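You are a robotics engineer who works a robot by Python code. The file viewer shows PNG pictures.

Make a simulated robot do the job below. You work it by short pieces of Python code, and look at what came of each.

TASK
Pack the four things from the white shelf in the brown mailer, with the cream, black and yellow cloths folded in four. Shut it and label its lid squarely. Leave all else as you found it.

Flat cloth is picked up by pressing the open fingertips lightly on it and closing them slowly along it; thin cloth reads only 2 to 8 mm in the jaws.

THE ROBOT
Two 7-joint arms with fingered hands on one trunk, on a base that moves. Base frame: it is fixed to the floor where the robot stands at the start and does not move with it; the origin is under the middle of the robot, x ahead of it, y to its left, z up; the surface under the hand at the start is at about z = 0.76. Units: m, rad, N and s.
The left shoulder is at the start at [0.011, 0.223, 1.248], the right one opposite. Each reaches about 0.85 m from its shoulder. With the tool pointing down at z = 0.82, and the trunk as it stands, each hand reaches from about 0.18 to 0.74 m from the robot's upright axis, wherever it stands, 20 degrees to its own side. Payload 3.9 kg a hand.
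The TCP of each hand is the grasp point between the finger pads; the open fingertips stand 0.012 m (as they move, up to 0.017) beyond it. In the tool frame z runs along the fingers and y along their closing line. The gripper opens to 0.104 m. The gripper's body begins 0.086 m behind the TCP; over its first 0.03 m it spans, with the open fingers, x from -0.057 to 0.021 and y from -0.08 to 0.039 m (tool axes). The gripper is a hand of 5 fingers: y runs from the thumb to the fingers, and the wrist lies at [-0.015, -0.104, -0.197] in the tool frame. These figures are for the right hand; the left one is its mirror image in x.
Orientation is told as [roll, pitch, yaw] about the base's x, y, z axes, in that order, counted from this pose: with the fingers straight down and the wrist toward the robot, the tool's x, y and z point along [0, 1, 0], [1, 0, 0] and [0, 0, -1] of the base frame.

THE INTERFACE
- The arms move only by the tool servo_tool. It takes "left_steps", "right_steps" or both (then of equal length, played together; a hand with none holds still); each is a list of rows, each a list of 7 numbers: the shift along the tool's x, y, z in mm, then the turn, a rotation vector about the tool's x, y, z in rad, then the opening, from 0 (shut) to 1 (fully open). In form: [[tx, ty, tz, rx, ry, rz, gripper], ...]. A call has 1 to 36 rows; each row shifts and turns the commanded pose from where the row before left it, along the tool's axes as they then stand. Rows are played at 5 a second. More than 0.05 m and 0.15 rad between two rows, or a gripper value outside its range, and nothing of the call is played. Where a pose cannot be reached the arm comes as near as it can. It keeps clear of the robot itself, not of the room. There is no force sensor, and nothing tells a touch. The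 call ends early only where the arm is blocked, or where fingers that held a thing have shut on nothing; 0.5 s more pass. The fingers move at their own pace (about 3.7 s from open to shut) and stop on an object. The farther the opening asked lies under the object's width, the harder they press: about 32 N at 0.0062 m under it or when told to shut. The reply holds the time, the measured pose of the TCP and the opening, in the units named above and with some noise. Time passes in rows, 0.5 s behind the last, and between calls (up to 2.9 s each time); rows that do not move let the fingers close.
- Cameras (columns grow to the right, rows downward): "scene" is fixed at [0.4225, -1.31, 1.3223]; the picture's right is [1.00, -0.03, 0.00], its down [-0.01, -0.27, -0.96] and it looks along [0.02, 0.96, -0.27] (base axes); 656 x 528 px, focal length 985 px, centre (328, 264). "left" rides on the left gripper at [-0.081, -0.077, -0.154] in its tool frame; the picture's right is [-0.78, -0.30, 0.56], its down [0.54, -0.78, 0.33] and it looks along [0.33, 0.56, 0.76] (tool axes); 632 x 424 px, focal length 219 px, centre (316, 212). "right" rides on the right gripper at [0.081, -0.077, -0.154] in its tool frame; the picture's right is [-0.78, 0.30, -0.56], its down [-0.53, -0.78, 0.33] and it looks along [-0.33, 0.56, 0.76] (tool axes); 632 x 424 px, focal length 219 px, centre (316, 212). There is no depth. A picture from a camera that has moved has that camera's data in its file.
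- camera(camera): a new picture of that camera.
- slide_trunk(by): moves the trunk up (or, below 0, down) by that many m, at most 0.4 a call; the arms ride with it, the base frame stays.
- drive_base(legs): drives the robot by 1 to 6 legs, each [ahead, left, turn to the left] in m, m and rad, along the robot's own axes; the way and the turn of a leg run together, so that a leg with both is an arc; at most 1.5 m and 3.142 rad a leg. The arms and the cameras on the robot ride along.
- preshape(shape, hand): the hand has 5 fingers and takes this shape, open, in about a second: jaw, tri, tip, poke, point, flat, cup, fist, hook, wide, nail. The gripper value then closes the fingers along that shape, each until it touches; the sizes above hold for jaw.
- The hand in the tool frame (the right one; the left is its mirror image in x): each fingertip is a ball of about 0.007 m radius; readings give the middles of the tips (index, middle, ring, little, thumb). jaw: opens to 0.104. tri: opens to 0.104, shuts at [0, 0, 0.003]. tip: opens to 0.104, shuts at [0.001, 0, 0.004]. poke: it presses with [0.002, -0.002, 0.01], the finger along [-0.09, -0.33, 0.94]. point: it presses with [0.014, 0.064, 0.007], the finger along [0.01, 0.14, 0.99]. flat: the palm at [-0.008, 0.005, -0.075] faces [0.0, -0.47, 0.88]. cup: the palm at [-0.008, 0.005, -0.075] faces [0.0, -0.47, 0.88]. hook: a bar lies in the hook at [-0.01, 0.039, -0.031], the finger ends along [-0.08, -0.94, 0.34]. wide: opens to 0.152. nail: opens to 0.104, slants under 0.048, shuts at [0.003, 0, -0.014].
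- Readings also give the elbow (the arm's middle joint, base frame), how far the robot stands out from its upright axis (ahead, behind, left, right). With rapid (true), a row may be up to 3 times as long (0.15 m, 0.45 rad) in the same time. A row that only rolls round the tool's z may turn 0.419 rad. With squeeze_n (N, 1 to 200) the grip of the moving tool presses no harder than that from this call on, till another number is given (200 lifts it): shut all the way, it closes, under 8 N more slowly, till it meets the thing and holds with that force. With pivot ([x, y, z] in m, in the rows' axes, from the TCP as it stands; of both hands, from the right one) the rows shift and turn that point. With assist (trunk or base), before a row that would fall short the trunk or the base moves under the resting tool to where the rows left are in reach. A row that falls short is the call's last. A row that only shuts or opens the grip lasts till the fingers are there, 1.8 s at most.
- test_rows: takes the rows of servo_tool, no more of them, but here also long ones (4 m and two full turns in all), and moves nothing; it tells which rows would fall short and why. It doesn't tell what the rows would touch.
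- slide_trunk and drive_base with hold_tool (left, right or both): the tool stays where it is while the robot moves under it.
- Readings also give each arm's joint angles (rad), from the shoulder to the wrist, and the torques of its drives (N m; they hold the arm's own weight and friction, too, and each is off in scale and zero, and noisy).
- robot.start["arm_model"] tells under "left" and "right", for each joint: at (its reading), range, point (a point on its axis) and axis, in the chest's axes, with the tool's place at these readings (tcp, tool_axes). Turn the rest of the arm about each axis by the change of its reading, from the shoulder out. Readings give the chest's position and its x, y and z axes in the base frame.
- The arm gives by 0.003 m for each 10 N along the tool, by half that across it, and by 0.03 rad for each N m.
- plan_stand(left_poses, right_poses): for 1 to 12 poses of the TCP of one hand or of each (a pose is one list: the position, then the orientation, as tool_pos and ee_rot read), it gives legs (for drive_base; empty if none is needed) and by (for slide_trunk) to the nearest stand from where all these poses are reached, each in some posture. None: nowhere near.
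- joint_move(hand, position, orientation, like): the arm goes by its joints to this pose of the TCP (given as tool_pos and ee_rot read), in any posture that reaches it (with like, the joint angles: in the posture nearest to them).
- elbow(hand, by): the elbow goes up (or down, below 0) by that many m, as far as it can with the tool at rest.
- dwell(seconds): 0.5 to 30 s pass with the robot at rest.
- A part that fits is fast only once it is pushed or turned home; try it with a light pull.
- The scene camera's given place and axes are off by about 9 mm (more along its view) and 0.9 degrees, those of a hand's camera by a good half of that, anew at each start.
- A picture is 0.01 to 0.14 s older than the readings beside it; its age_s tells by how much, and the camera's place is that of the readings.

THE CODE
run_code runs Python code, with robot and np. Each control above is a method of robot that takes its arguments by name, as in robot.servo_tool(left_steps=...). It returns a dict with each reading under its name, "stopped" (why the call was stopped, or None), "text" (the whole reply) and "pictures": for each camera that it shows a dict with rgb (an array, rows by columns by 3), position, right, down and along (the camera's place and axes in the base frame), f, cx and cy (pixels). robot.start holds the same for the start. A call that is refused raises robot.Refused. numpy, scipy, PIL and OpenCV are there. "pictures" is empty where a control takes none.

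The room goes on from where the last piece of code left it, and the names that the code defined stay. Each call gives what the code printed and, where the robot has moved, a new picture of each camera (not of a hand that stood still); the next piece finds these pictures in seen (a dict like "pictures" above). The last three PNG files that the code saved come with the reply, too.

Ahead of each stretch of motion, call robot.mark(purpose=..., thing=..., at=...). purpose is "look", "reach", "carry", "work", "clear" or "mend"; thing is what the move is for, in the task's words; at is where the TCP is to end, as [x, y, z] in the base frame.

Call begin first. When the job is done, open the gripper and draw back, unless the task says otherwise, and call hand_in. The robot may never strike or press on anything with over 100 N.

Request:
begin()

```text
The code runs in /workdir/runs/start0.
time: 0.0
left_tool_pos: [0.3375, 0.2758, 0.8793]
left_ee_rot: [-0.002, 0.0, 0.0]
left_gripper_width: 0.1035
left_shape: jaw
left_fingertips: [[-0.0053, 0.0578, 0.0027], [0.0116, 0.0598, 0.0045], [0.0283, 0.0604, -0.0004], [0.0436, 0.0563, -0.0188], [-0.0002, -0.0589, 0.0024]]
left_joint angles: [-0.192, 0.201, 0.162, 2.323, 0.257, -1.496, 0.021]
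left_joint torques: [3.22, 3.01, 1.27, 5.09, 0.03, 0.88, 0.09]
left_elbow: [-0.032, 0.292, 0.93]
right_tool_pos: [0.4595, -0.0871, 0.953]
right_ee_rot: [0.0, 0.002, 0.0]
right_gripper_width: 0.1037
right_shape: jaw
right_fingertips: [[0.0056, 0.0579, 0.0034], [-0.0113, 0.0591, 0.0042], [-0.0278, 0.0597, 0.0001], [-0.0432, 0.0575, -0.019], [-0.0002, -0.0587, 0.0022]]
right_joint angles: [0.552, 0.257, -0.646, 1.99, 0.147, -1.752, 0.703]
right_joint torques: [13.21, -0.06, 4.1, 5.2, -0.54, 0.53, -0.17]
right_elbow: [0.191, -0.295, 0.984]
trunk travel left (down, up): [-0.362, 0.029]
robot x, y, heading: [-0.0009, -0.0012, -0.003]
stands out: [0.54, 0.33, 0.35, 0.36]
chest position: [-0.0289, 0.0006, 1.2479]
chest axes: [[1.0, 0.0, -0.004], [0.0, 1.0, -0.0005], [0.004, 0.0005, 1.0]]
at 0 s; pictures: scene, right, left
```

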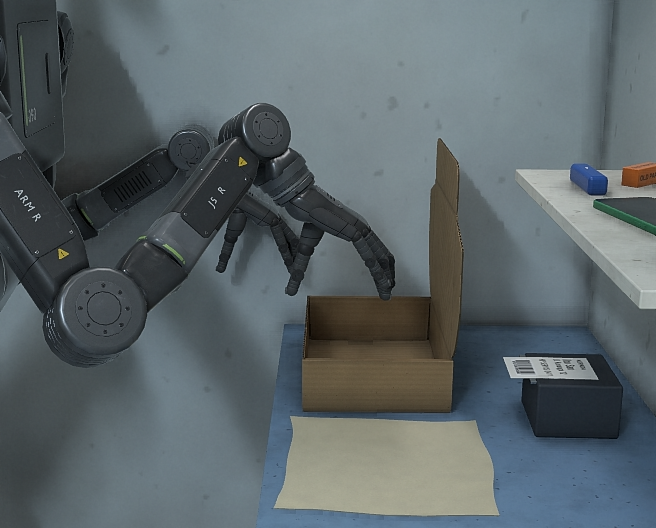

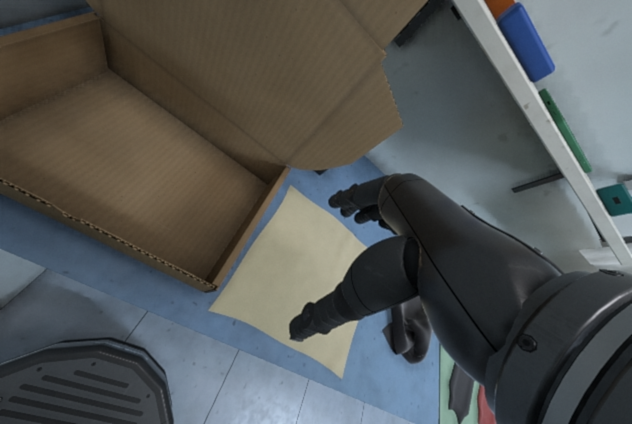

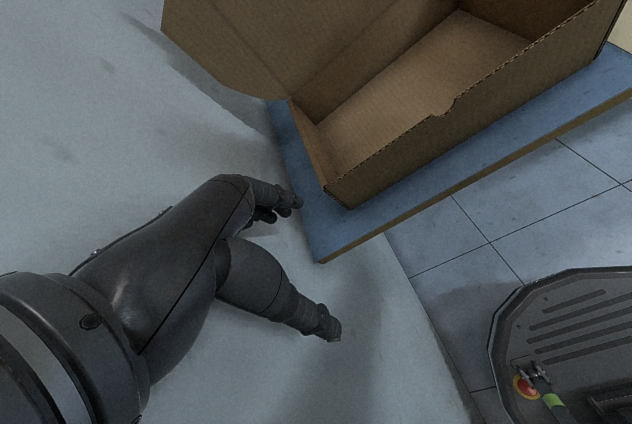

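```python
import numpy as np, cv2
from PIL import Image
print(robot.start.keys())
for k,v in robot.start['pictures'].items():
    print(k,{a:(b if a!='rgb' else b.shape) for a,b in v.items()})
print(robot.start['arm_model'])
print([m for m in dir(robot) if not m.startswith('_')])
def save(p,name,scale=2,crop=None):
    im=p['rgb'] if isinstance(p,dict) else p
    if crop is not None:
        x0,y0,x1,y1=crop; im=im[y0:y1,x0:x1]
    im=cv2.resize(np.ascontiguousarray(im),None,fx=scale,fy=scale,interpolation=cv2.INTER_CUBIC)
    Image.fromarray(im).save(name)
P0=robot.start['pictures']
save(P0['scene'],'a.png',2);save(P0['right'],'b.png',2);save(P0['left'],'c.png',2)
```

```text
dict_keys(['stopped', 'text', 'time', 'left_tool_pos', 'left_ee_rot', 'left_gripper_width', 'left_shape', 'left_fingertips', 'left_joint angles', 'left_joint torques', 'left_elbow', 'right_tool_pos', 'right_ee_rot', 'right_gripper_width', 'right_shape', 'right_fingertips', 'right_joint angles', 'right_joint torques', 'right_elbow', 'trunk travel left (down, up)', 'robot x, y, heading', 'stands out', 'chest position', 'chest axes', 'pictures', 'arm_model'])
scene {'position': array([ 0.4225, -1.31  ,  1.3223]), 'right': array([ 0.9997, -0.0258,  0.    ]), 'down': array([-0.0071, -0.2737, -0.9618]), 'along': array([ 0.0249,  0.9615, -0.2738]), 'f': 985.3, 'cx': 328.0, 'cy': 264.0, 'age_s': 0.046, 'rgb': (528, 656, 3)}
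right {'position': array([ 0.3826, -0.0063,  1.1064]), 'right': array([ 0.2959, -0.7754,  0.5577]), 'down': array([-0.7783, -0.5342, -0.3298]), 'along': array([ 0.5537, -0.3365, -0.7617]), 'f': 218.8, 'cx': 316.0, 'cy': 212.0, 'age_s': 0.047, 'rgb': (424, 632, 3)}
left {'position': array([0.2614, 0.1947, 1.0331]), 'right': array([-0.2979, -0.7769, -0.5547]), 'down': array([-0.7763,  0.5352, -0.3327]), 'along': array([ 0.5554,  0.3315, -0.7627]), 'f': 218.8, 'cx': 316.0, 'cy': 212.0, 'age_s': 0.05, 'rgb': (424, 632, 3)}
{'left': {'at': [-0.19199, 0.20106, 0.16284, 2.32321, 0.25621, -1.49557, 0.02059], 'range': [[-1.15192, 2.96706], [-0.40143, 2.56563], [-2.56563, 2.56563], [0.03491, 2.51327], [-2.86234, 2.86234], [-2.00713, 2.00713], [-3.00197, 3.00197]], 'point': [[0.0401, 0.1529, 0.0007], [0.0401, 0.2225, 0.0007], [0.0217, 0.2421, -0.0938], [-0.0017, 0.2912, -0.3175], [0.0901, 0.2943, -0.2811], [0.2627, 0.29, -0.1694], [0.296, 0.29, -0.2132]], 'axis': [[0.0, -1.0, -0.0005], [0.9816, 0.0001, -0.1909], [0.187, -0.2002, 0.9617], [0.1215, -0.9668, -0.2248], [-0.8395, 0.0208, -0.543], [-0.0167, -0.9998, -0.0125], [-0.6048, 0.0002, 0.7964]], 'slides': [False, False, False, False, False, False, False], 'tcp': [0.3679, 0.275, -0.3663], 'tool_axes': [[0.0003, 1.0, 0.0], [1.0, -0.0003, 0.0037], [0.0037, 0.0, -1.0]]}, 'right': {'at': [0.5517, 0.25726, -0.6463, 1.98898, 0.14643, -1.75266, 0.70267], 'range': [[-1.15192, 2.96706], [-0.40143, 2.56563], [-2.56563, 2.56563], [0.03491, 2.51327], [-2.86234, 2.86234], [-2.00713, 2.00713], [-3.00197, 3.00197]], 'point': [[0.0401, -0.1541, 0.0005], [0.0401, -0.2236, 0.0005], [0.0899, -0.2486, -0.0805], [0.2213, -0.2952, -0.2636], [0.2841, -0.2337, -0.2185], [0.3846, -0.103, -0.0955], [0.4178, -0.103, -0.1394]], 'axis': [[0.0, -1.0, -0.0005],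 [-0.8516, 0.0003, -0.5241], [0.5069, -0.2541, -0.8237], [0.4065, -0.7722, 0.4883], [0.4889, 0.6353, 0.5978], [0.5147, -0.7633, 0.3903], [0.6042, 0.0, -0.7968]], 'slides': [False, False, False, False, False, False, False], 'tcp': [0.4896, -0.088, -0.2925], 'tool_axes': [[0.0002, 1.0, 0.0002], [1.0, -0.0002, 0.0031], [0.0031, 0.0002, -1.0]]}}
['Refused', 'start']
at 0 s; pictures: a.png, b.png, c.png
```

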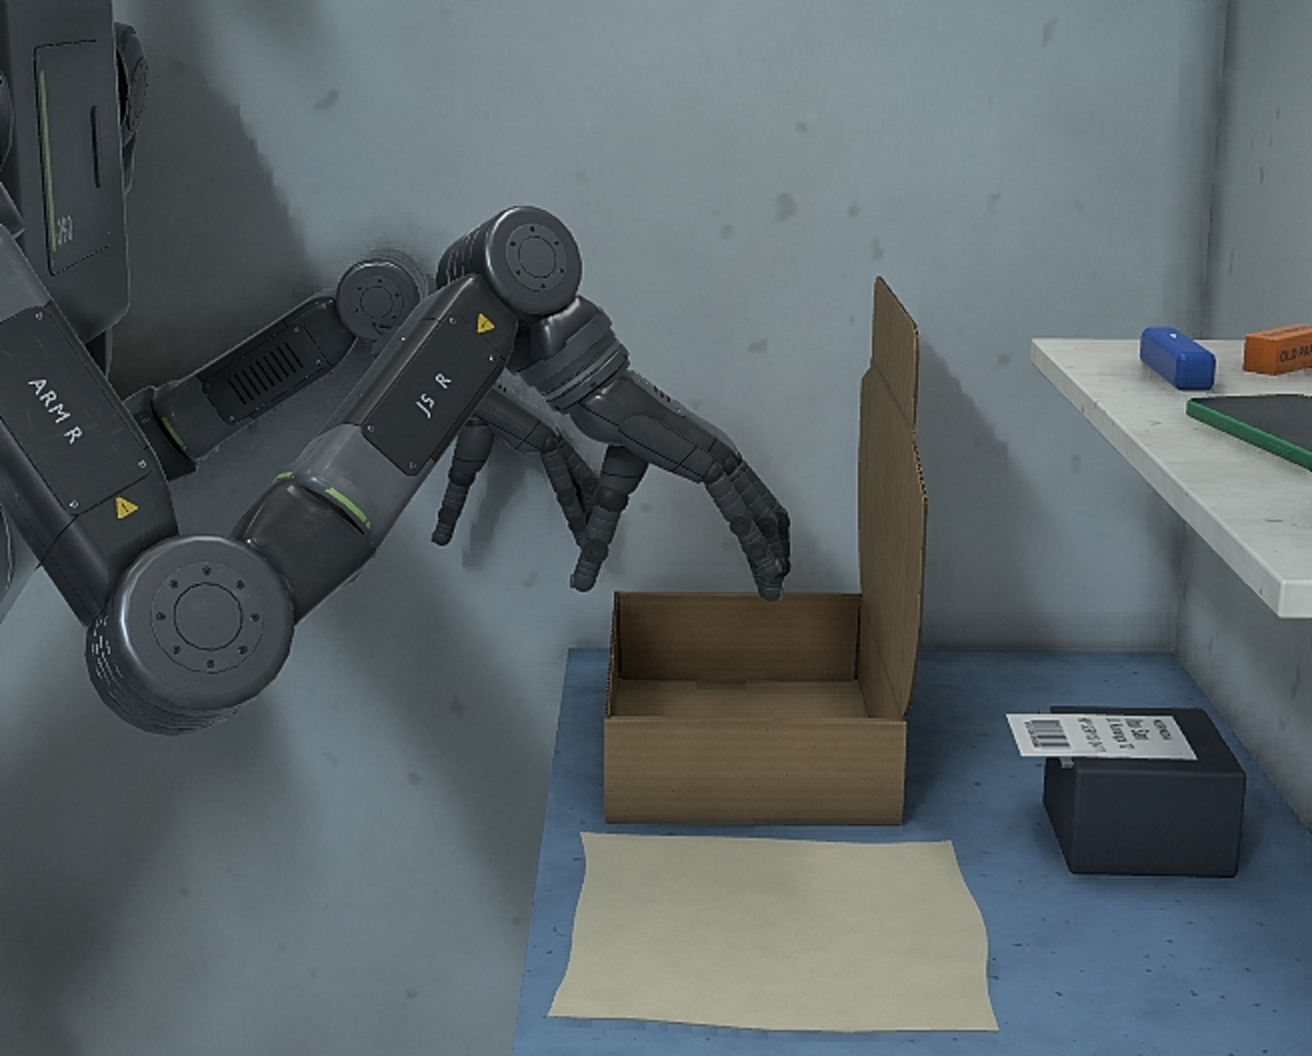

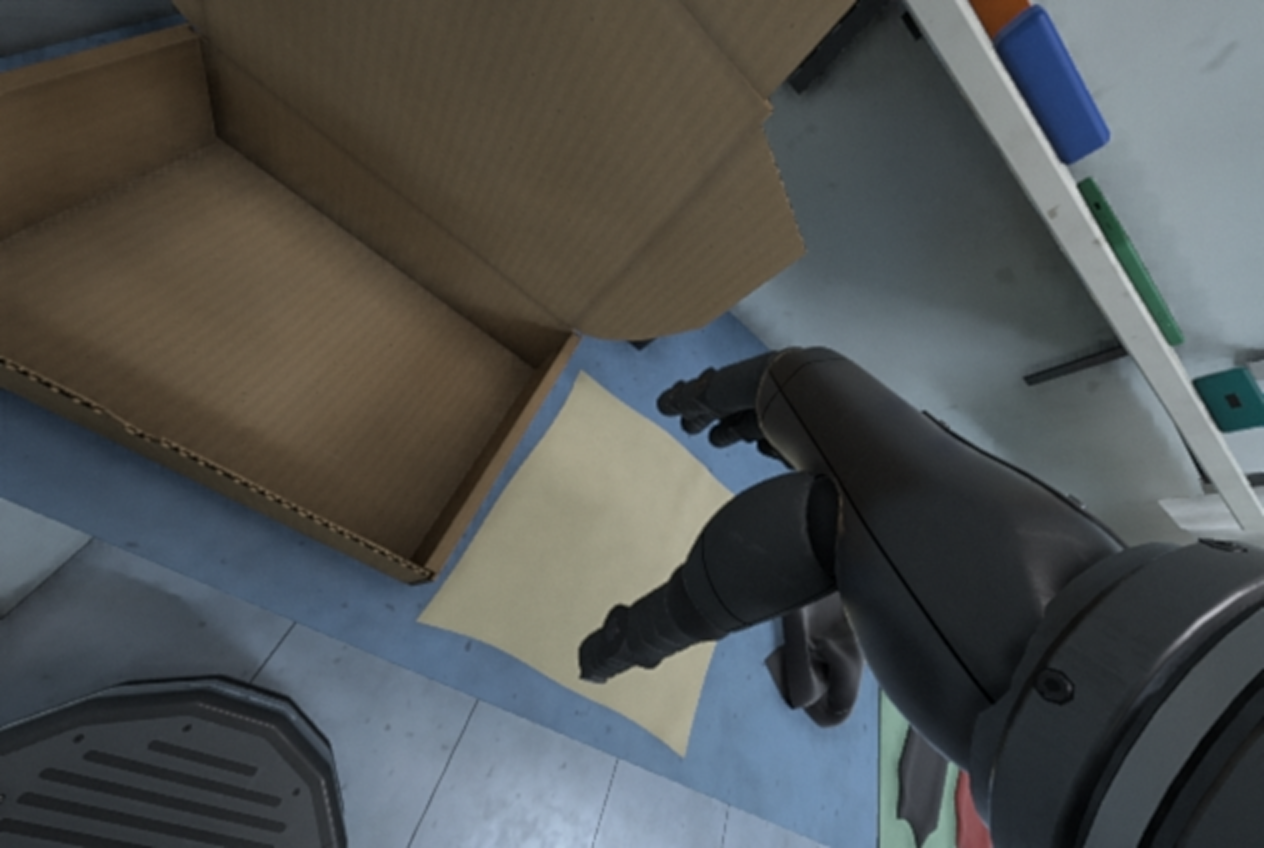

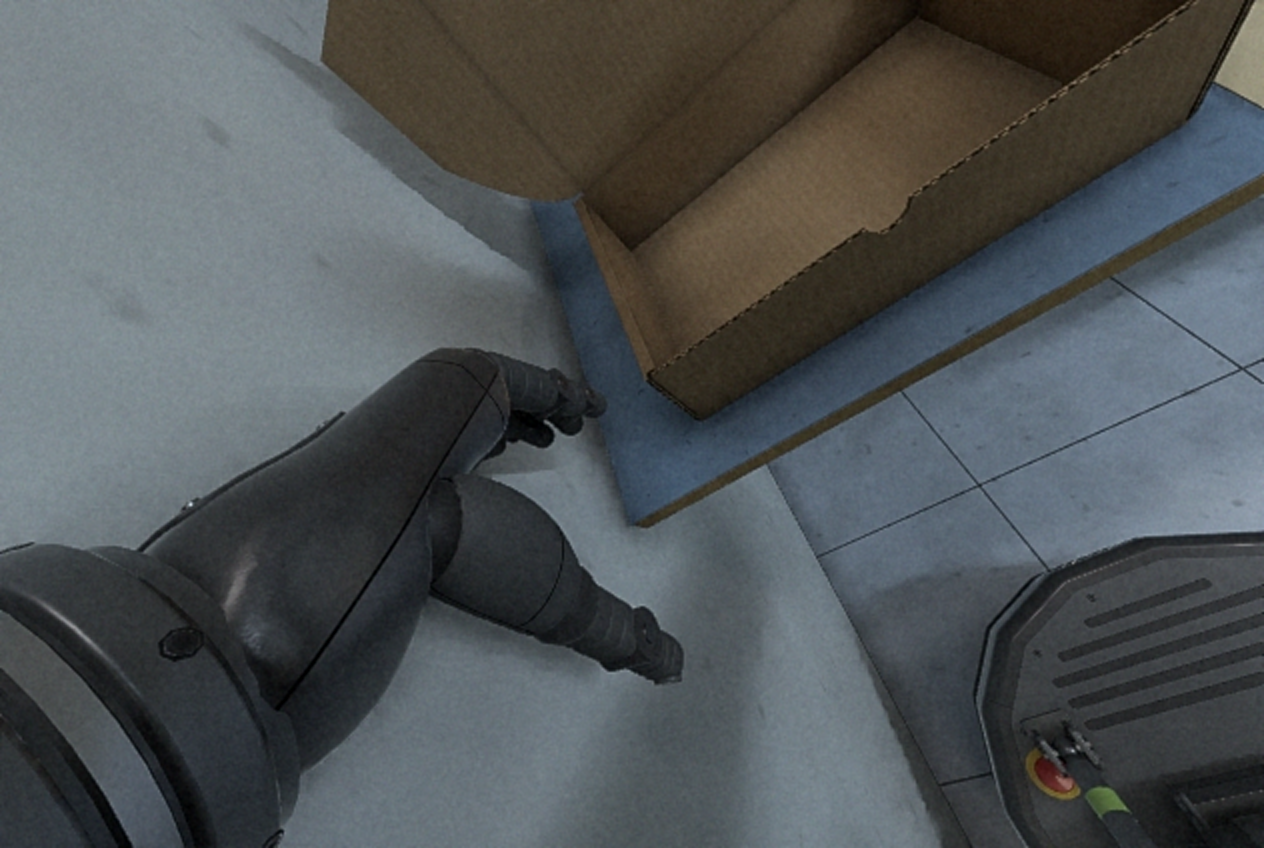

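```python
from scipy.spatial.transform import Rotation as Rot
np.set_printoptions(precision=4,suppress=True,linewidth=160)
def ray(p,u,v):
    d=np.array(p['along'])+np.array(p['right'])*(u-p['cx'])/p['f']+np.array(p['down'])*(v-p['cy'])/p['f']
    return np.array(p['position']),d/np.linalg.norm(d)
def onz(p,u,v,z):
    o,d=ray(p,u,v); return o+d*(z-o[2])/d[2]
def onplane(p,u,v,ax,val):
    o,d=ray(p,u,v); return o+d*(val-o[ax])/d[ax]
def proj(p,X):
    X=np.array(X,float)-np.array(p['position'])
    z=X@np.array(p['along'])
    return np.stack([p['cx']+p['f']*(X@np.array(p['right']))/z,p['cy']+p['f']*(X@np.array(p['down']))/z],-1)
def tri(*obs):
    A=np.zeros((3,3));b=np.zeros(3)
    for p,u,v in obs:
        o,d=ray(p,u,v);M=np.eye(3)-np.outer(d,d);A+=M;b+=M@o
    X=np.linalg.solve(A,b)
    return X,[np.round(proj(p,X)-np.array([u,v]),1) for p,u,v in obs]
S,R_,L_=P0['scene'],P0['right'],P0['left']
print('box front right top',tri((S,303,358.5),(R_,215,287)))
print('box back right top',tri((S,452,360),(R_,289,167)))
print('box back left top',tri((S,430,297),(R_,97,14),(L_,290,98)))
print('box front left top',tri((S,307,296),(L_,324,188)))
print('box inner back left bottom',tri((S,428,340),(R_,108,68),(L_,316,124)))
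print('table corner',tri((S,284,324),(L_,316,261)))
print('cloth FL',tri((S,291,416),(R_,209,310)))
print('cloth BL',tri((S,476,420),(R_,291,185)))
print('cloth FR',tri((S,275,508),(R_,342,378)))
for nm,uv in dict(FL=(291,416),BL=(476,420),FR=(275,508),BR=(499,515),tabcorner=(284,324),tabback=(588,326),boxFRb=(303,411),boxBRb=(452,412),disp1=(535,437),disp2=(618,438)).items():
    print(nm,onz(S,*uv,0.76))
for nm,uv in dict(FL=(209,310),BL=(291,185),FR=(342,378),black=(408,340),black2=(383,330),black3=(415,362),green=(439,350),green2=(439,420)).items():
    print(nm,onz(R_,*uv,0.76))
print('blue',tri((S,596,180),(R_,540,70)))
save(P0['scene'],'a.png',4,(480,130,656,330));save(P0['right'],'b.png',5,(360,280,540,424));save(P0['scene'],'c.png',6,(490,330,640,450))
```

```text
box front right top (array([ 0.4203, -0.0461,  0.8279]), [array([-0.4,  0.1]), array([ 0.3, -0.6])])
box back right top (array([ 0.6264, -0.0541,  0.8284]), [array([ 1.3, -1.1]), array([-0.6,  1.2])])
box back left top (array([0.6387, 0.2461, 0.8283]), [array([ 3.9, -4.3]), array([-4.9,  0.6]), array([3.9, 1.3])])
box front left top (array([0.4317, 0.2611, 0.8233]), [array([ 2.3, -2.2]), array([3.1, 2.7])])
box inner back left bottom (array([0.6369, 0.2422, 0.7531]), [array([ 3.9, -3.8]), array([-2.8,  0.4]), array([3.3, 1.6])])
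table corner (array([0.3904, 0.3504, 0.7411]), [array([ 1.9, -1.2]), array([1.7, 1.8])])
cloth FL (array([ 0.4023, -0.0653,  0.7512]), [array([-1.1,  0.1]), array([ 0.6, -1.2])])
cloth BL (array([ 0.6565, -0.088 ,  0.7541]), [array([ 1.3, -0.9]), array([-0.5,  0.9])])
cloth FR (array([ 0.3853, -0.3167,  0.7542]), [array([-2.8,  0. ]), array([ 0.4, -2.3])])
FL [ 0.4042 -0.0843  0.76  ]
BL [ 0.652  -0.1034  0.76  ]
FR [ 0.3889 -0.3269  0.76  ]
BR [ 0.6356 -0.3483  0.76  ]
tabcorner [0.3884 0.2904 0.76  ]
tabback [0.9073 0.2667 0.76  ]
boxFRb [ 0.4204 -0.0685  0.76  ]
boxBRb [ 0.6237 -0.077   0.76  ]
disp1 [ 0.7193 -0.1566  0.76  ]
disp2 [ 0.8254 -0.1622  0.76  ]
FL [ 0.4003 -0.0639  0.76  ]
BL [ 0.6545 -0.0866  0.76  ]
FR [ 0.382  -0.3118  0.76  ]
black [ 0.4898 -0.4753  0.76  ]
black2 [ 0.4838 -0.3947  0.76  ]
black3 [ 0.4551 -0.5025  0.76  ]
green [ 0.5036 -0.5919  0.76  ]
green2 [ 0.3736 -0.5885  0.76  ]
blue (array([ 0.754 , -0.2205,  1.1107]), [array([ 0.3, -1.9]), array([-2.1,  1.6])])
at 0 s; pictures: a.png, b.png, c.png
```

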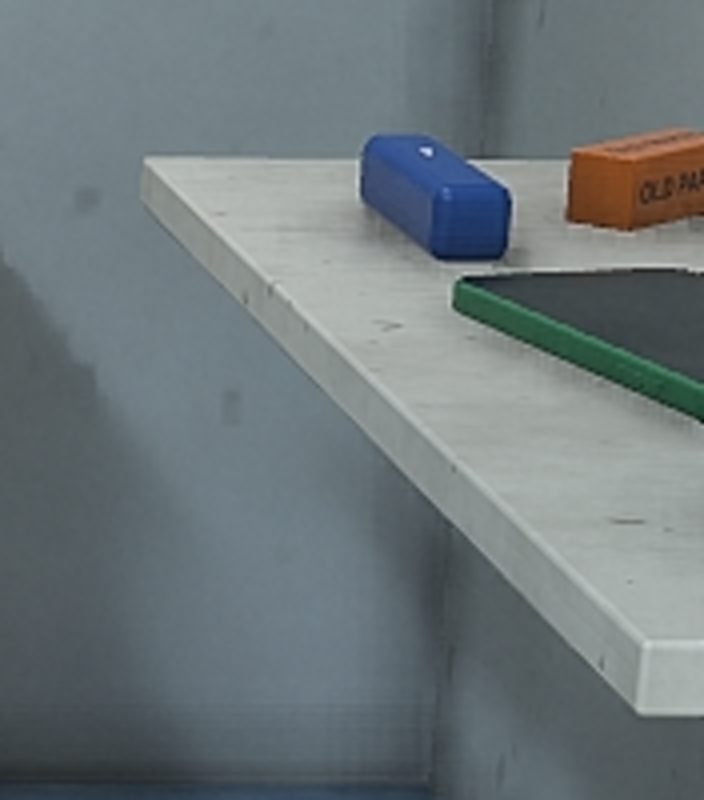

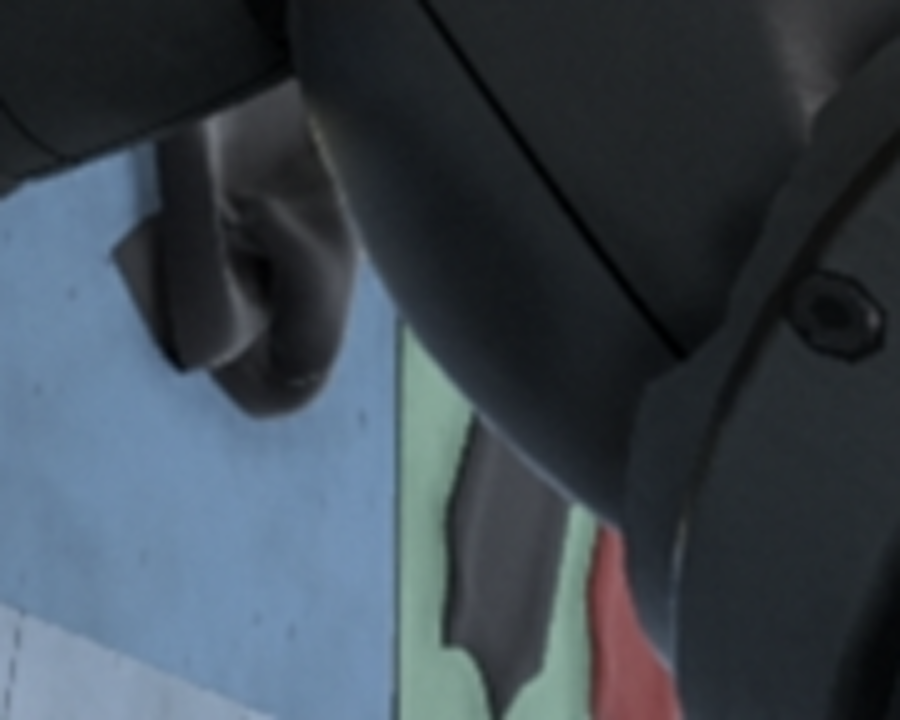

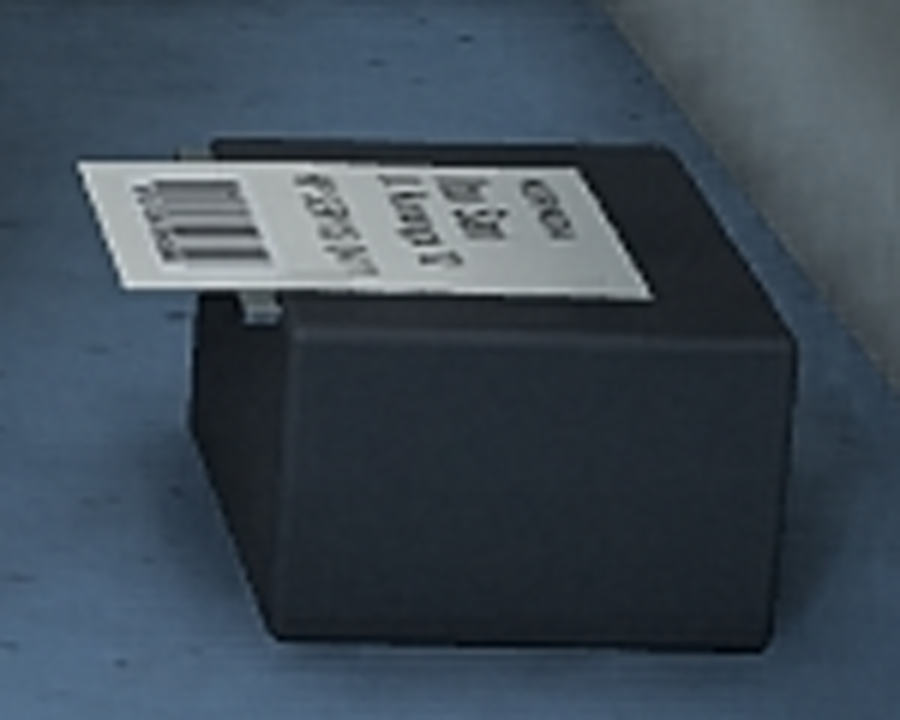

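```python
from scipy.spatial.transform import Slerp
R0=np.array([[0,1,0],[1,0,0],[0,0,-1.]]).T
def RM(rpy): return Rot.from_euler('xyz',rpy).as_matrix()@R0
def RPY(R): return Rot.from_matrix(R@R0.T).as_euler('xyz')
ST={'last':robot.start}
CMD={}
def sync(r,hands=('left','right')):
    for h in hands:
        g=CMD[h]['g'] if h in CMD else 1.0
        CMD[h]=dict(p=np.array(r[h+'_tool_pos'],float),R=RM(r[h+'_ee_rot']),g=g)
sync(robot.start)
def brief(r,hands=('left','right')):
    s='t=%.1f stopped=%s base=%s'%(r['time'],r['stopped'],r['robot x, y, heading'])
    for h in hands:
        e=(np.array(r[h+'_tool_pos'])-CMD[h]['p'])*1000
        s+='\n %s %s %s w=%.4f err(mm)=%s elbow=%s'%(h,r[h+'_tool_pos'],r[h+'_ee_rot'],r[h+'_gripper_width'],np.round(e,1),r[h+'_elbow'])
    print(s)
def torows(h,poses,start=None):
    c=start or CMD[h]; p,R=c['p'].copy(),c['R'].copy(); rows=[]
    for q,Q,g in poses:
        t=R.T@(q-p)*1000; w=Rot.from_matrix(R.T@Q).as_rotvec()
        rows.append([float(x) for x in (*t,*w,g)]); p,R=q,Q
    return rows
def asR(o): 
    o=np.array(o,float); return o if o.shape==(3,3) else RM(o)
def path(h,wps,v=0.04,w=0.12,n=None,smooth=True,start=None,blend=0.03):
    """wps: list of (pos, orientation or None, grip or None); flowing path, eased at both ends"""
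    c=start or CMD[h]
    P=[c['p']];Q=[c['R']];G=[c['g']]
    for wp in wps:
        P.append(np.array(wp[0],float)); Q.append(asR(wp[1]) if len(wp)>1 and wp[1] is not None else Q[-1]); G.append(wp[2] if len(wp)>2 and wp[2] is not None else G[-1])
    P=np.array(P)
    d=np.array([max(np.linalg.norm(P[i+1]-P[i])/v,Rot.from_matrix(Q[i].T@Q[i+1]).magnitude()/w,1e-3) for i in range(len(P)-1)])
    s=np.r_[0,np.cumsum(d)]; T=s[-1]
    sl=Slerp(s,Rot.from_matrix(np.array(Q)))
    if n is None: n=int(np.ceil(T+(1.5 if smooth and T>2 else 0)))
    n=max(n,1)
    if smooth and n>3:
        k=np.ones(n); k[0]=k[-1]=0.45; 
        if n>5: k[1]=k[-2]=0.85
    else: k=np.ones(n)
    ss=np.clip(np.cumsum(k)/k.sum()*T,0,T)
    out=[]
    for j,x in enumerate(ss):
        b=min(blend/v,x,T-x) if blend else 0
        xs=np.linspace(x-b,x+b,9)
        p=np.array([np.interp(xs,s,P[:,i]).mean() for i in range(3)])
        out.append((p,sl(x).as_matrix(),float(np.interp(x,s,G))))
    return out
def hold(h,n,g=None,start=None):
    c=start or CMD[h]; return [(c['p'],c['R'],c['g'] if g is None else g)]*n
def endof(ps): return dict(p=ps[-1][0],R=ps[-1][1],g=ps[-1][2])
def play(left=None,right=None,quiet=False,**kw):
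    ps={'left':left,'right':right}; ps={h:list(v) for h,v in ps.items() if v}
    n=max(len(v) for v in ps.values())
    for h in ps: ps[h]+= [ps[h][-1]]*(n-len(ps[h]))
    for i in range(0,n,36):
        a={h+'_steps':torows(h,ps[h][i:i+36]) for h in ps}
        r=robot.servo_tool(**a,**kw); ST['last']=r
        for h in ps: CMD[h]=endof(ps[h][i:i+36])
        if r['stopped']:
            print(r['text']); sync(r,ps.keys()); break
    if not quiet: brief(r,ps.keys())
    return r
def test(left=None,right=None):
    ps={'left':left,'right':right}; ps={h:list(v) for h,v in ps.items() if v}
    n=max(len(v) for v in ps.values())
    for h in ps: ps[h]+= [ps[h][-1]]*(n-len(ps[h]))
    r=robot.test_rows(**{h+'_steps':torows(h,ps[h][:36]) for h in ps})
    print(r['text'][:900]); return r
ps=path('right',[((0.42,-0.33,1.17),(0,-0.1,-0.8))])
print(len(ps)); r=test(right=ps)
```

```text
10
every row is in reach
right fingertips at the last pose, as now bent (base frame): [[0.464, -0.368, 1.174], [0.453, -0.381, 1.173], [0.44, -0.392, 1.177], [0.427, -0.4, 1.195], [0.379, -0.288, 1.163]]
at 0 s; pictures: scene
```

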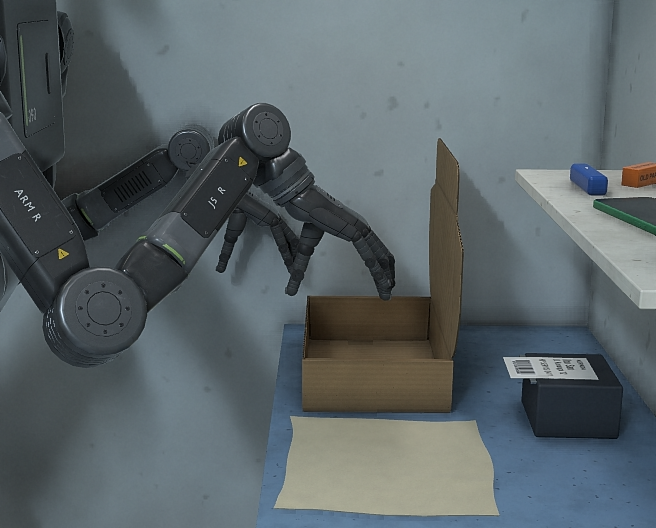

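```python
robot.mark(purpose='look',thing='cloths and the things on the white shelf',at=[0.42,-0.33,1.17])
r=play(right=ps)
P1=robot.camera(camera='right')['pictures']['right']
save(P1,'a.png',2.5)
```

```text
t=3.3 stopped=None base=[-0.0009, -0.0012, -0.003]
 right [0.4201, -0.3301, 1.1703] [0.002, -0.094, -0.801] w=0.1037 err(mm)=[ 0.1 -0.1  0.3] elbow=[0.18, -0.504, 1.269]
at 3 s; pictures: scene, right, a.png
```

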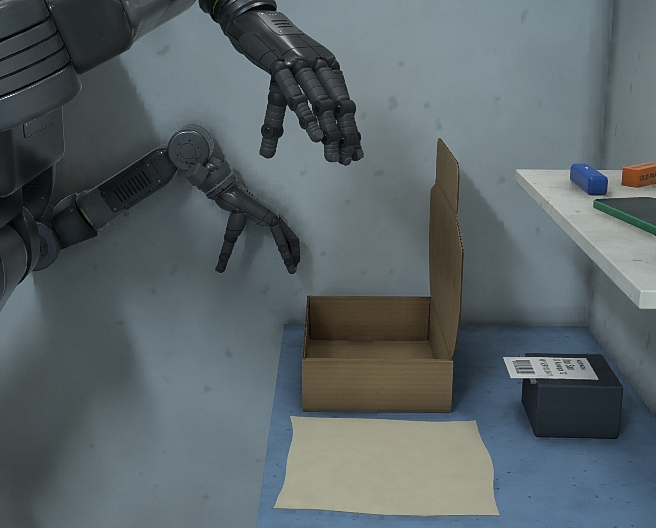

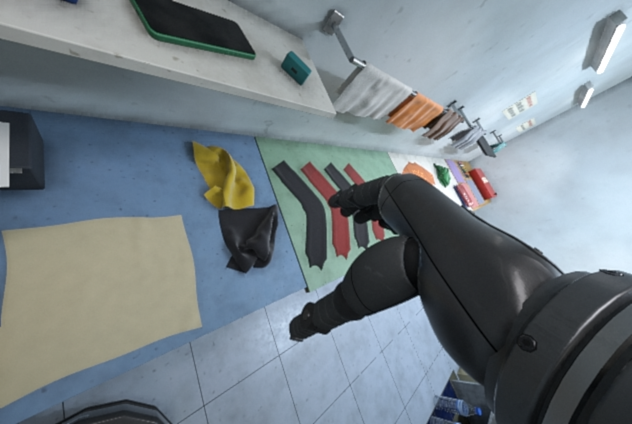

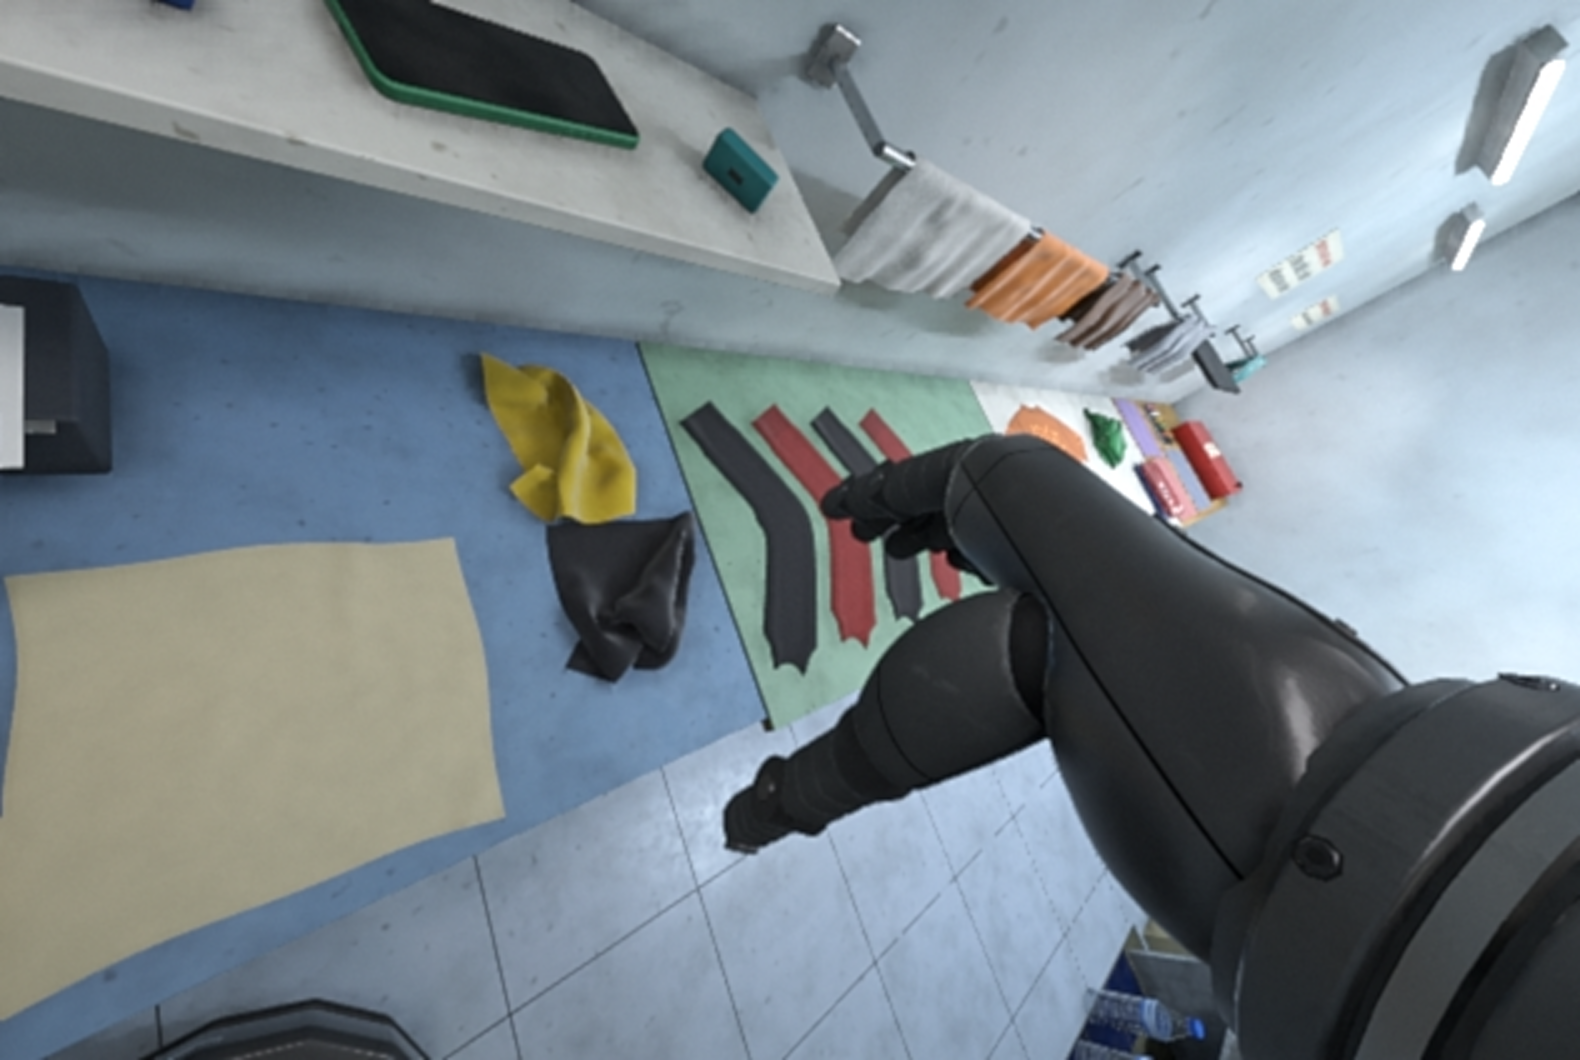

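```python
def ortho(p,z,xr,yr,res=0.0005,grid=0.05,name=None,marks=()):
    xs=np.arange(xr[1],xr[0],-res); ys=np.arange(yr[1],yr[0],-res)
    X,Y=np.meshgrid(xs,ys,indexing='ij')
    W=np.stack([X,Y,np.full_like(X,z)],-1)
    uv=proj(p,W.reshape(-1,3)).reshape(*X.shape,2).astype(np.float32)
    beh=((W-np.array(p['position']))@np.array(p['along']))<=0
    uv[beh]=-10
    im=cv2.remap(p['rgb'],uv[...,0]-0.5,uv[...,1]-0.5,cv2.INTER_CUBIC)
    im=np.ascontiguousarray(im)
    if grid:
        ov=im.copy()
        for x in np.arange(np.ceil(xr[0]/grid)*grid,xr[1],grid):
            i=int(round((xr[1]-x)/res)); cv2.line(ov,(0,i),(im.shape[1],i),(255,255,255),1); cv2.putText(im,'%.2f'%x,(2,i-2),0,0.45,(255,255,0),1);cv2.putText(ov,'%.2f'%x,(2,i-2),0,0.45,(255,255,0),1)
        for y in np.arange(np.ceil(yr[0]/grid)*grid,yr[1],grid):
            j=int(round((yr[1]-y)/res)); cv2.line(ov,(j,0),(j,im.shape[0]),(255,255,255),1); cv2.putText(im,'%.2f'%y,(j+2,12),0,0.45,(255,255,0),1);cv2.putText(ov,'%.2f'%y,(j+2,12),0,0.45,(255,255,0),1)
        im=cv2.addWeighted(im,0.75,ov,0.25,0)
    for m in marks: cv2.circle(im,(int((yr[1]-m[1])/res),int((xr[1]-m[0])/res)),4,(255,0,0),1)
    if name: Image.fromarray(im).save(name)
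    return im
def snap(cam,n=4):
    ps=[robot.camera(camera=cam)['pictures'][cam] for i in range(n)]
    p=dict(ps[-1]); p['rgb']=np.mean([q['rgb'] for q in ps],0).round().astype(np.uint8)
    for k in ('position','right','down','along'): p[k]=np.mean([q[k] for q in ps],0)
    return p
def gam(p,g=0.6):
    q=dict(p); q['rgb']=(255*(p['rgb']/255.)**g).astype(np.uint8); return q
P1=snap('right'); S1=snap('scene')
print(robot.camera(camera='scene')['text'])
ortho(P1,0.755,(0.3,0.92),(-0.65,0.0),0.0006,name='a.png')
save(gam(P1),'b.png',7,(180,130,300,285))
print('BR',tri((S1,499,515),(P1,182,215)));print('FR',tri((S1,275,508),(P1,202,327),(R_,342,378)));print('BL',tri((S1,476,420),(P1,2,231),(R_,291,185)))
print('shelf corner',tri((S1,641,291),(P1,336,113)))
```

```text
taken
BR (array([ 0.6377, -0.3367,  0.753 ]), [array([-0.4,  0.1]), array([-0. , -0.2])])
FR (array([ 0.3836, -0.3144,  0.7542]), [array([-4.2, -1. ]), array([ 0.5, -2. ]), array([-0.9, -1.6])])
BL (array([ 0.6562, -0.0851,  0.7541]), [array([ 0.7, -1.8]), array([ 3.6, -0.7]), array([-1.7,  0.2])])
shelf corner (array([ 0.6814, -0.5946,  1.0953]), [array([ 0.1, -0.1]), array([-0.,  0.])])
at 3 s; pictures: a.png, b.png
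```

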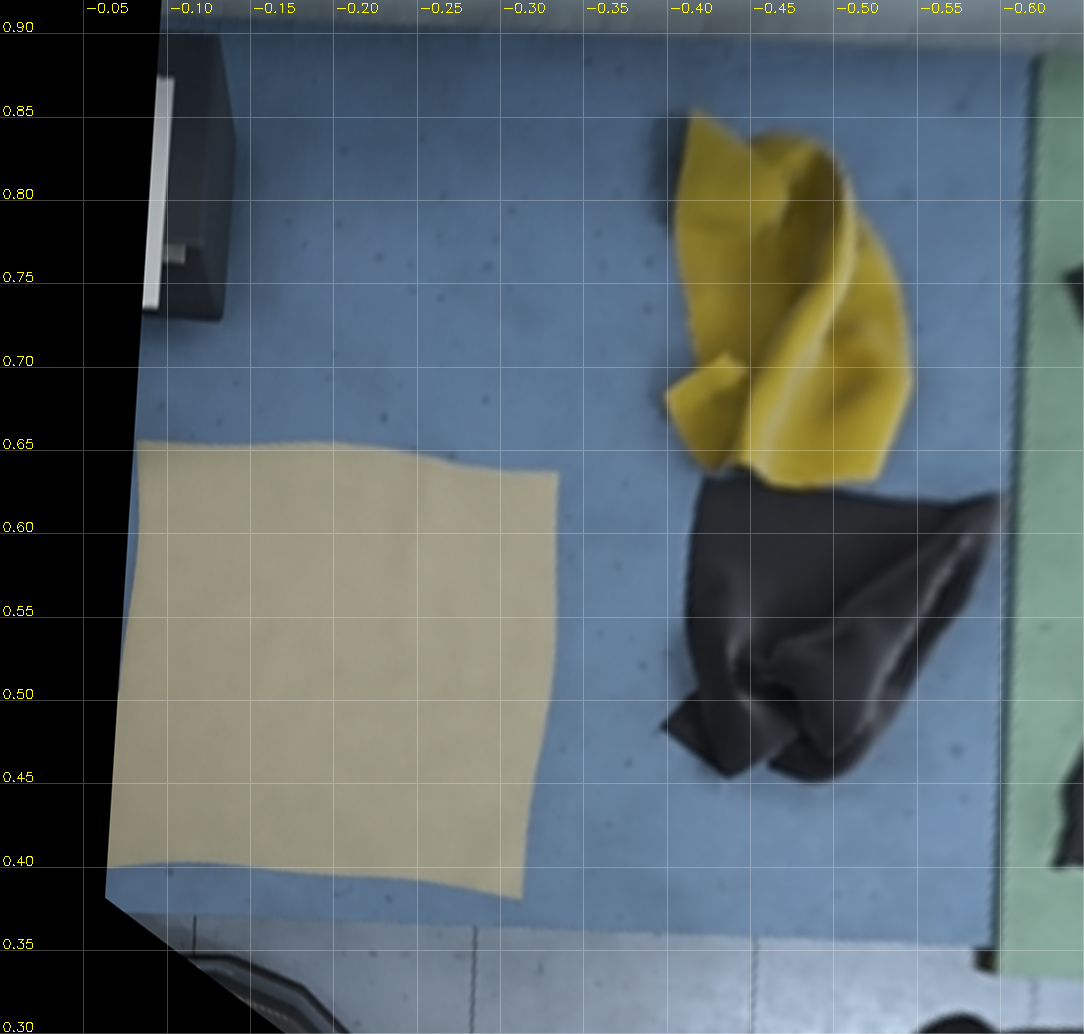

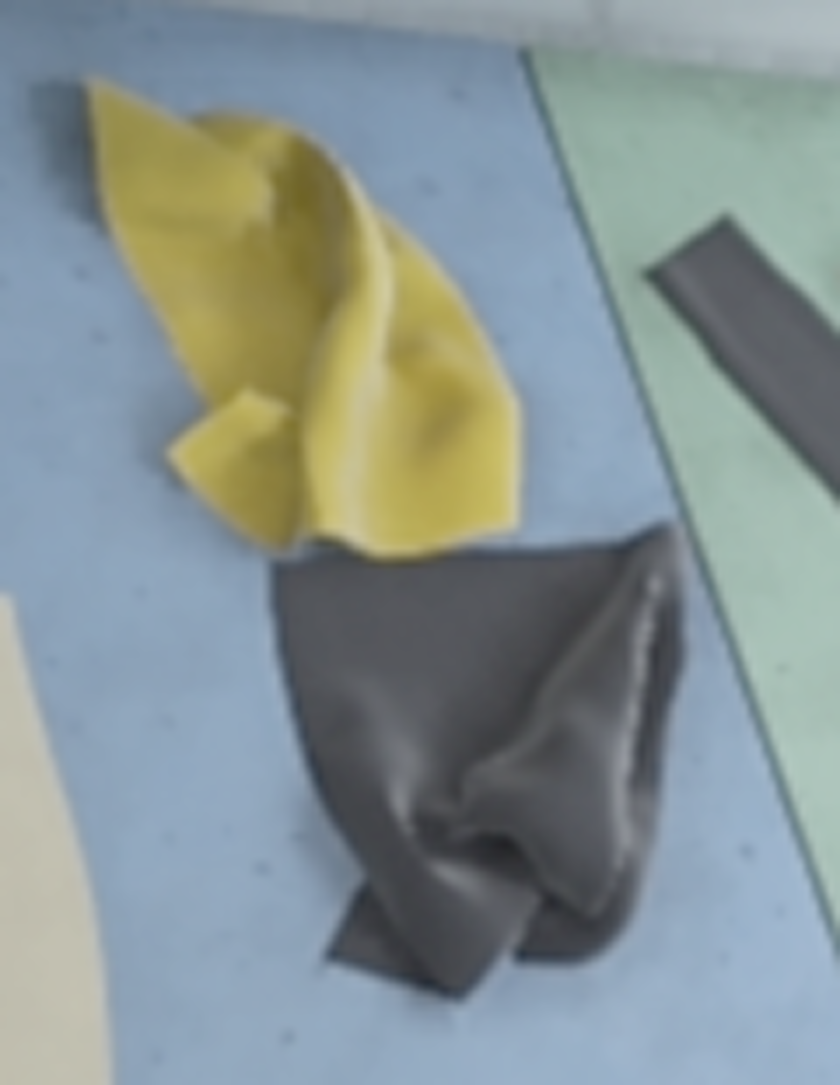

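```python
for nm,uv in dict(lidtopR=(384,52),flapA=(402,124),flapB=(365,157),flapC=(320,170),hingeR=(289,167),tuckR=(425,0)).items():
    print(nm,onplane(R_,*uv,0,0.63))
print('flapA',tri((S1,463,249),(R_,402,124)))
print('lidtopR',tri((S1,457,214),(R_,384,52)))
print('L flapA',tri((S1,430,192),(L_,161,31)))
save(S1,'a.png',4,(400,120,500,420))
ortho(R_,0.828,(0.38,0.70),(-0.15,0.30),0.0005,name='b.png')
ortho(L_,0.828,(0.38,0.70),(-0.15,0.30),0.0005,name='c.png')
```

```text
lidtopR [ 0.63   -0.0444  1.0357]
flapA [ 0.63   -0.1136  1.0033]
flapB [ 0.63   -0.1203  0.9384]
flapC [ 0.63   -0.0929  0.8661]
hingeR [ 0.63   -0.0541  0.8278]
tuckR [ 0.63   -0.0412  1.0785]
flapA (array([ 0.6252, -0.1125,  1.0023]), [array([ 1.1, -2. ]), array([-1.7,  2.2])])
lidtopR (array([ 0.6267, -0.0446,  1.0329]), [array([ 0.9, -2.6]), array([-2.6,  4.2])])
L flapA (array([0.6355, 0.309 , 0.9971]), [array([ 0.1, -6.7]), array([10.6,  7. ])])
at 3 s; pictures: a.png, b.png, c.png
```

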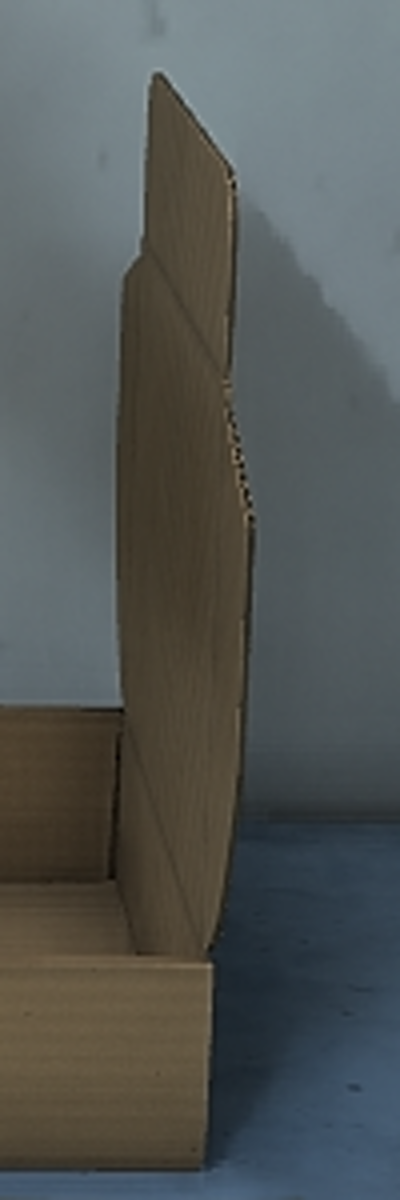

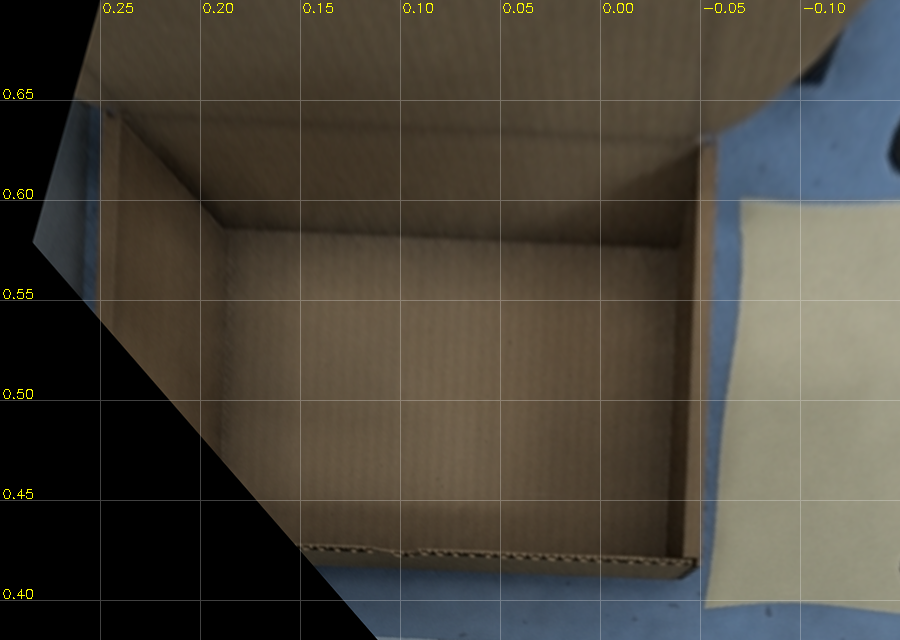

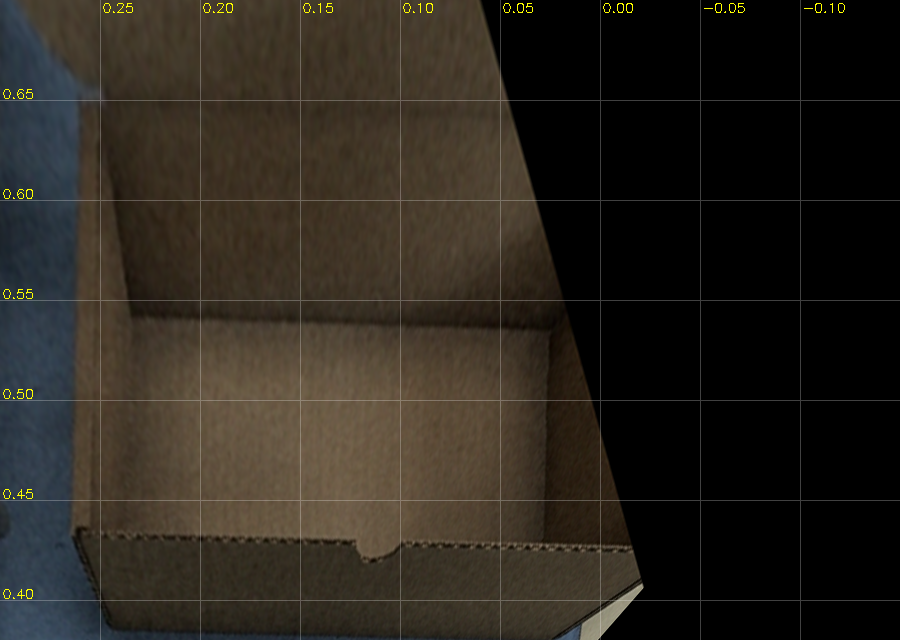

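```python
def tips(r,h):
    return np.array(r[h+'_tool_pos'])+np.array(r[h+'_fingertips'])@RM(r[h+'_ee_rot']).T
LOG=[]
LOG.append((robot.start,P0)); LOG.append((ST['last'],dict(scene=S1,right=P1)))
robot.mark(purpose='reach',thing='cream cloth',at=[0.515,-0.295,0.763])
ps=path('right',[((0.50,-0.297,0.86),(0,-0.015,-0.12)),((0.515,-0.295,0.80),(0,-0.015,-0.1)),((0.515,-0.295,0.773),(0,-0.015,-0.1))])
r=play(right=ps)
print(r['right_joint torques'],tips(r,'right'))
P2=snap('right');S2=snap('scene');LOG.append((r,dict(scene=S2,right=P2)))
print(proj(S2,tips(r,'right')),proj(P2,tips(r,'right')))
save(S2,'a.png',5,(290,370,500,528));save(P2,'b.png',2)
```

```text
t=6.4 stopped=None base=[-0.0009, -0.0012, -0.003]
 right [0.5153, -0.2953, 0.7732] [0.002, -0.017, -0.103] w=0.1037 err(mm)=[ 0.3 -0.3  0.2] elbow=[0.204, -0.46, 1.127]
[14.28, 3.81, 7.17, 1.76, -0.61, 0.04, -0.16] [[ 0.5735 -0.2957  0.7708]
 [ 0.573  -0.3126  0.77  ]
 [ 0.5718 -0.3291  0.7741]
 [ 0.5677 -0.3442  0.7931]
 [ 0.4569 -0.2895  0.77  ]]
[[436.8195 483.5028]
 [438.3074 491.4644]
 [439.3473 495.5225]
 [438.0059 486.8491]
 [335.039  482.7691]] [[326.6901 199.2132]
 [338.9356 207.6945]
 [353.227  214.4283]
 [376.9943 218.1632]
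 [289.9186 325.0612]]
at 6 s; pictures: scene, right, a.png, b.png
```

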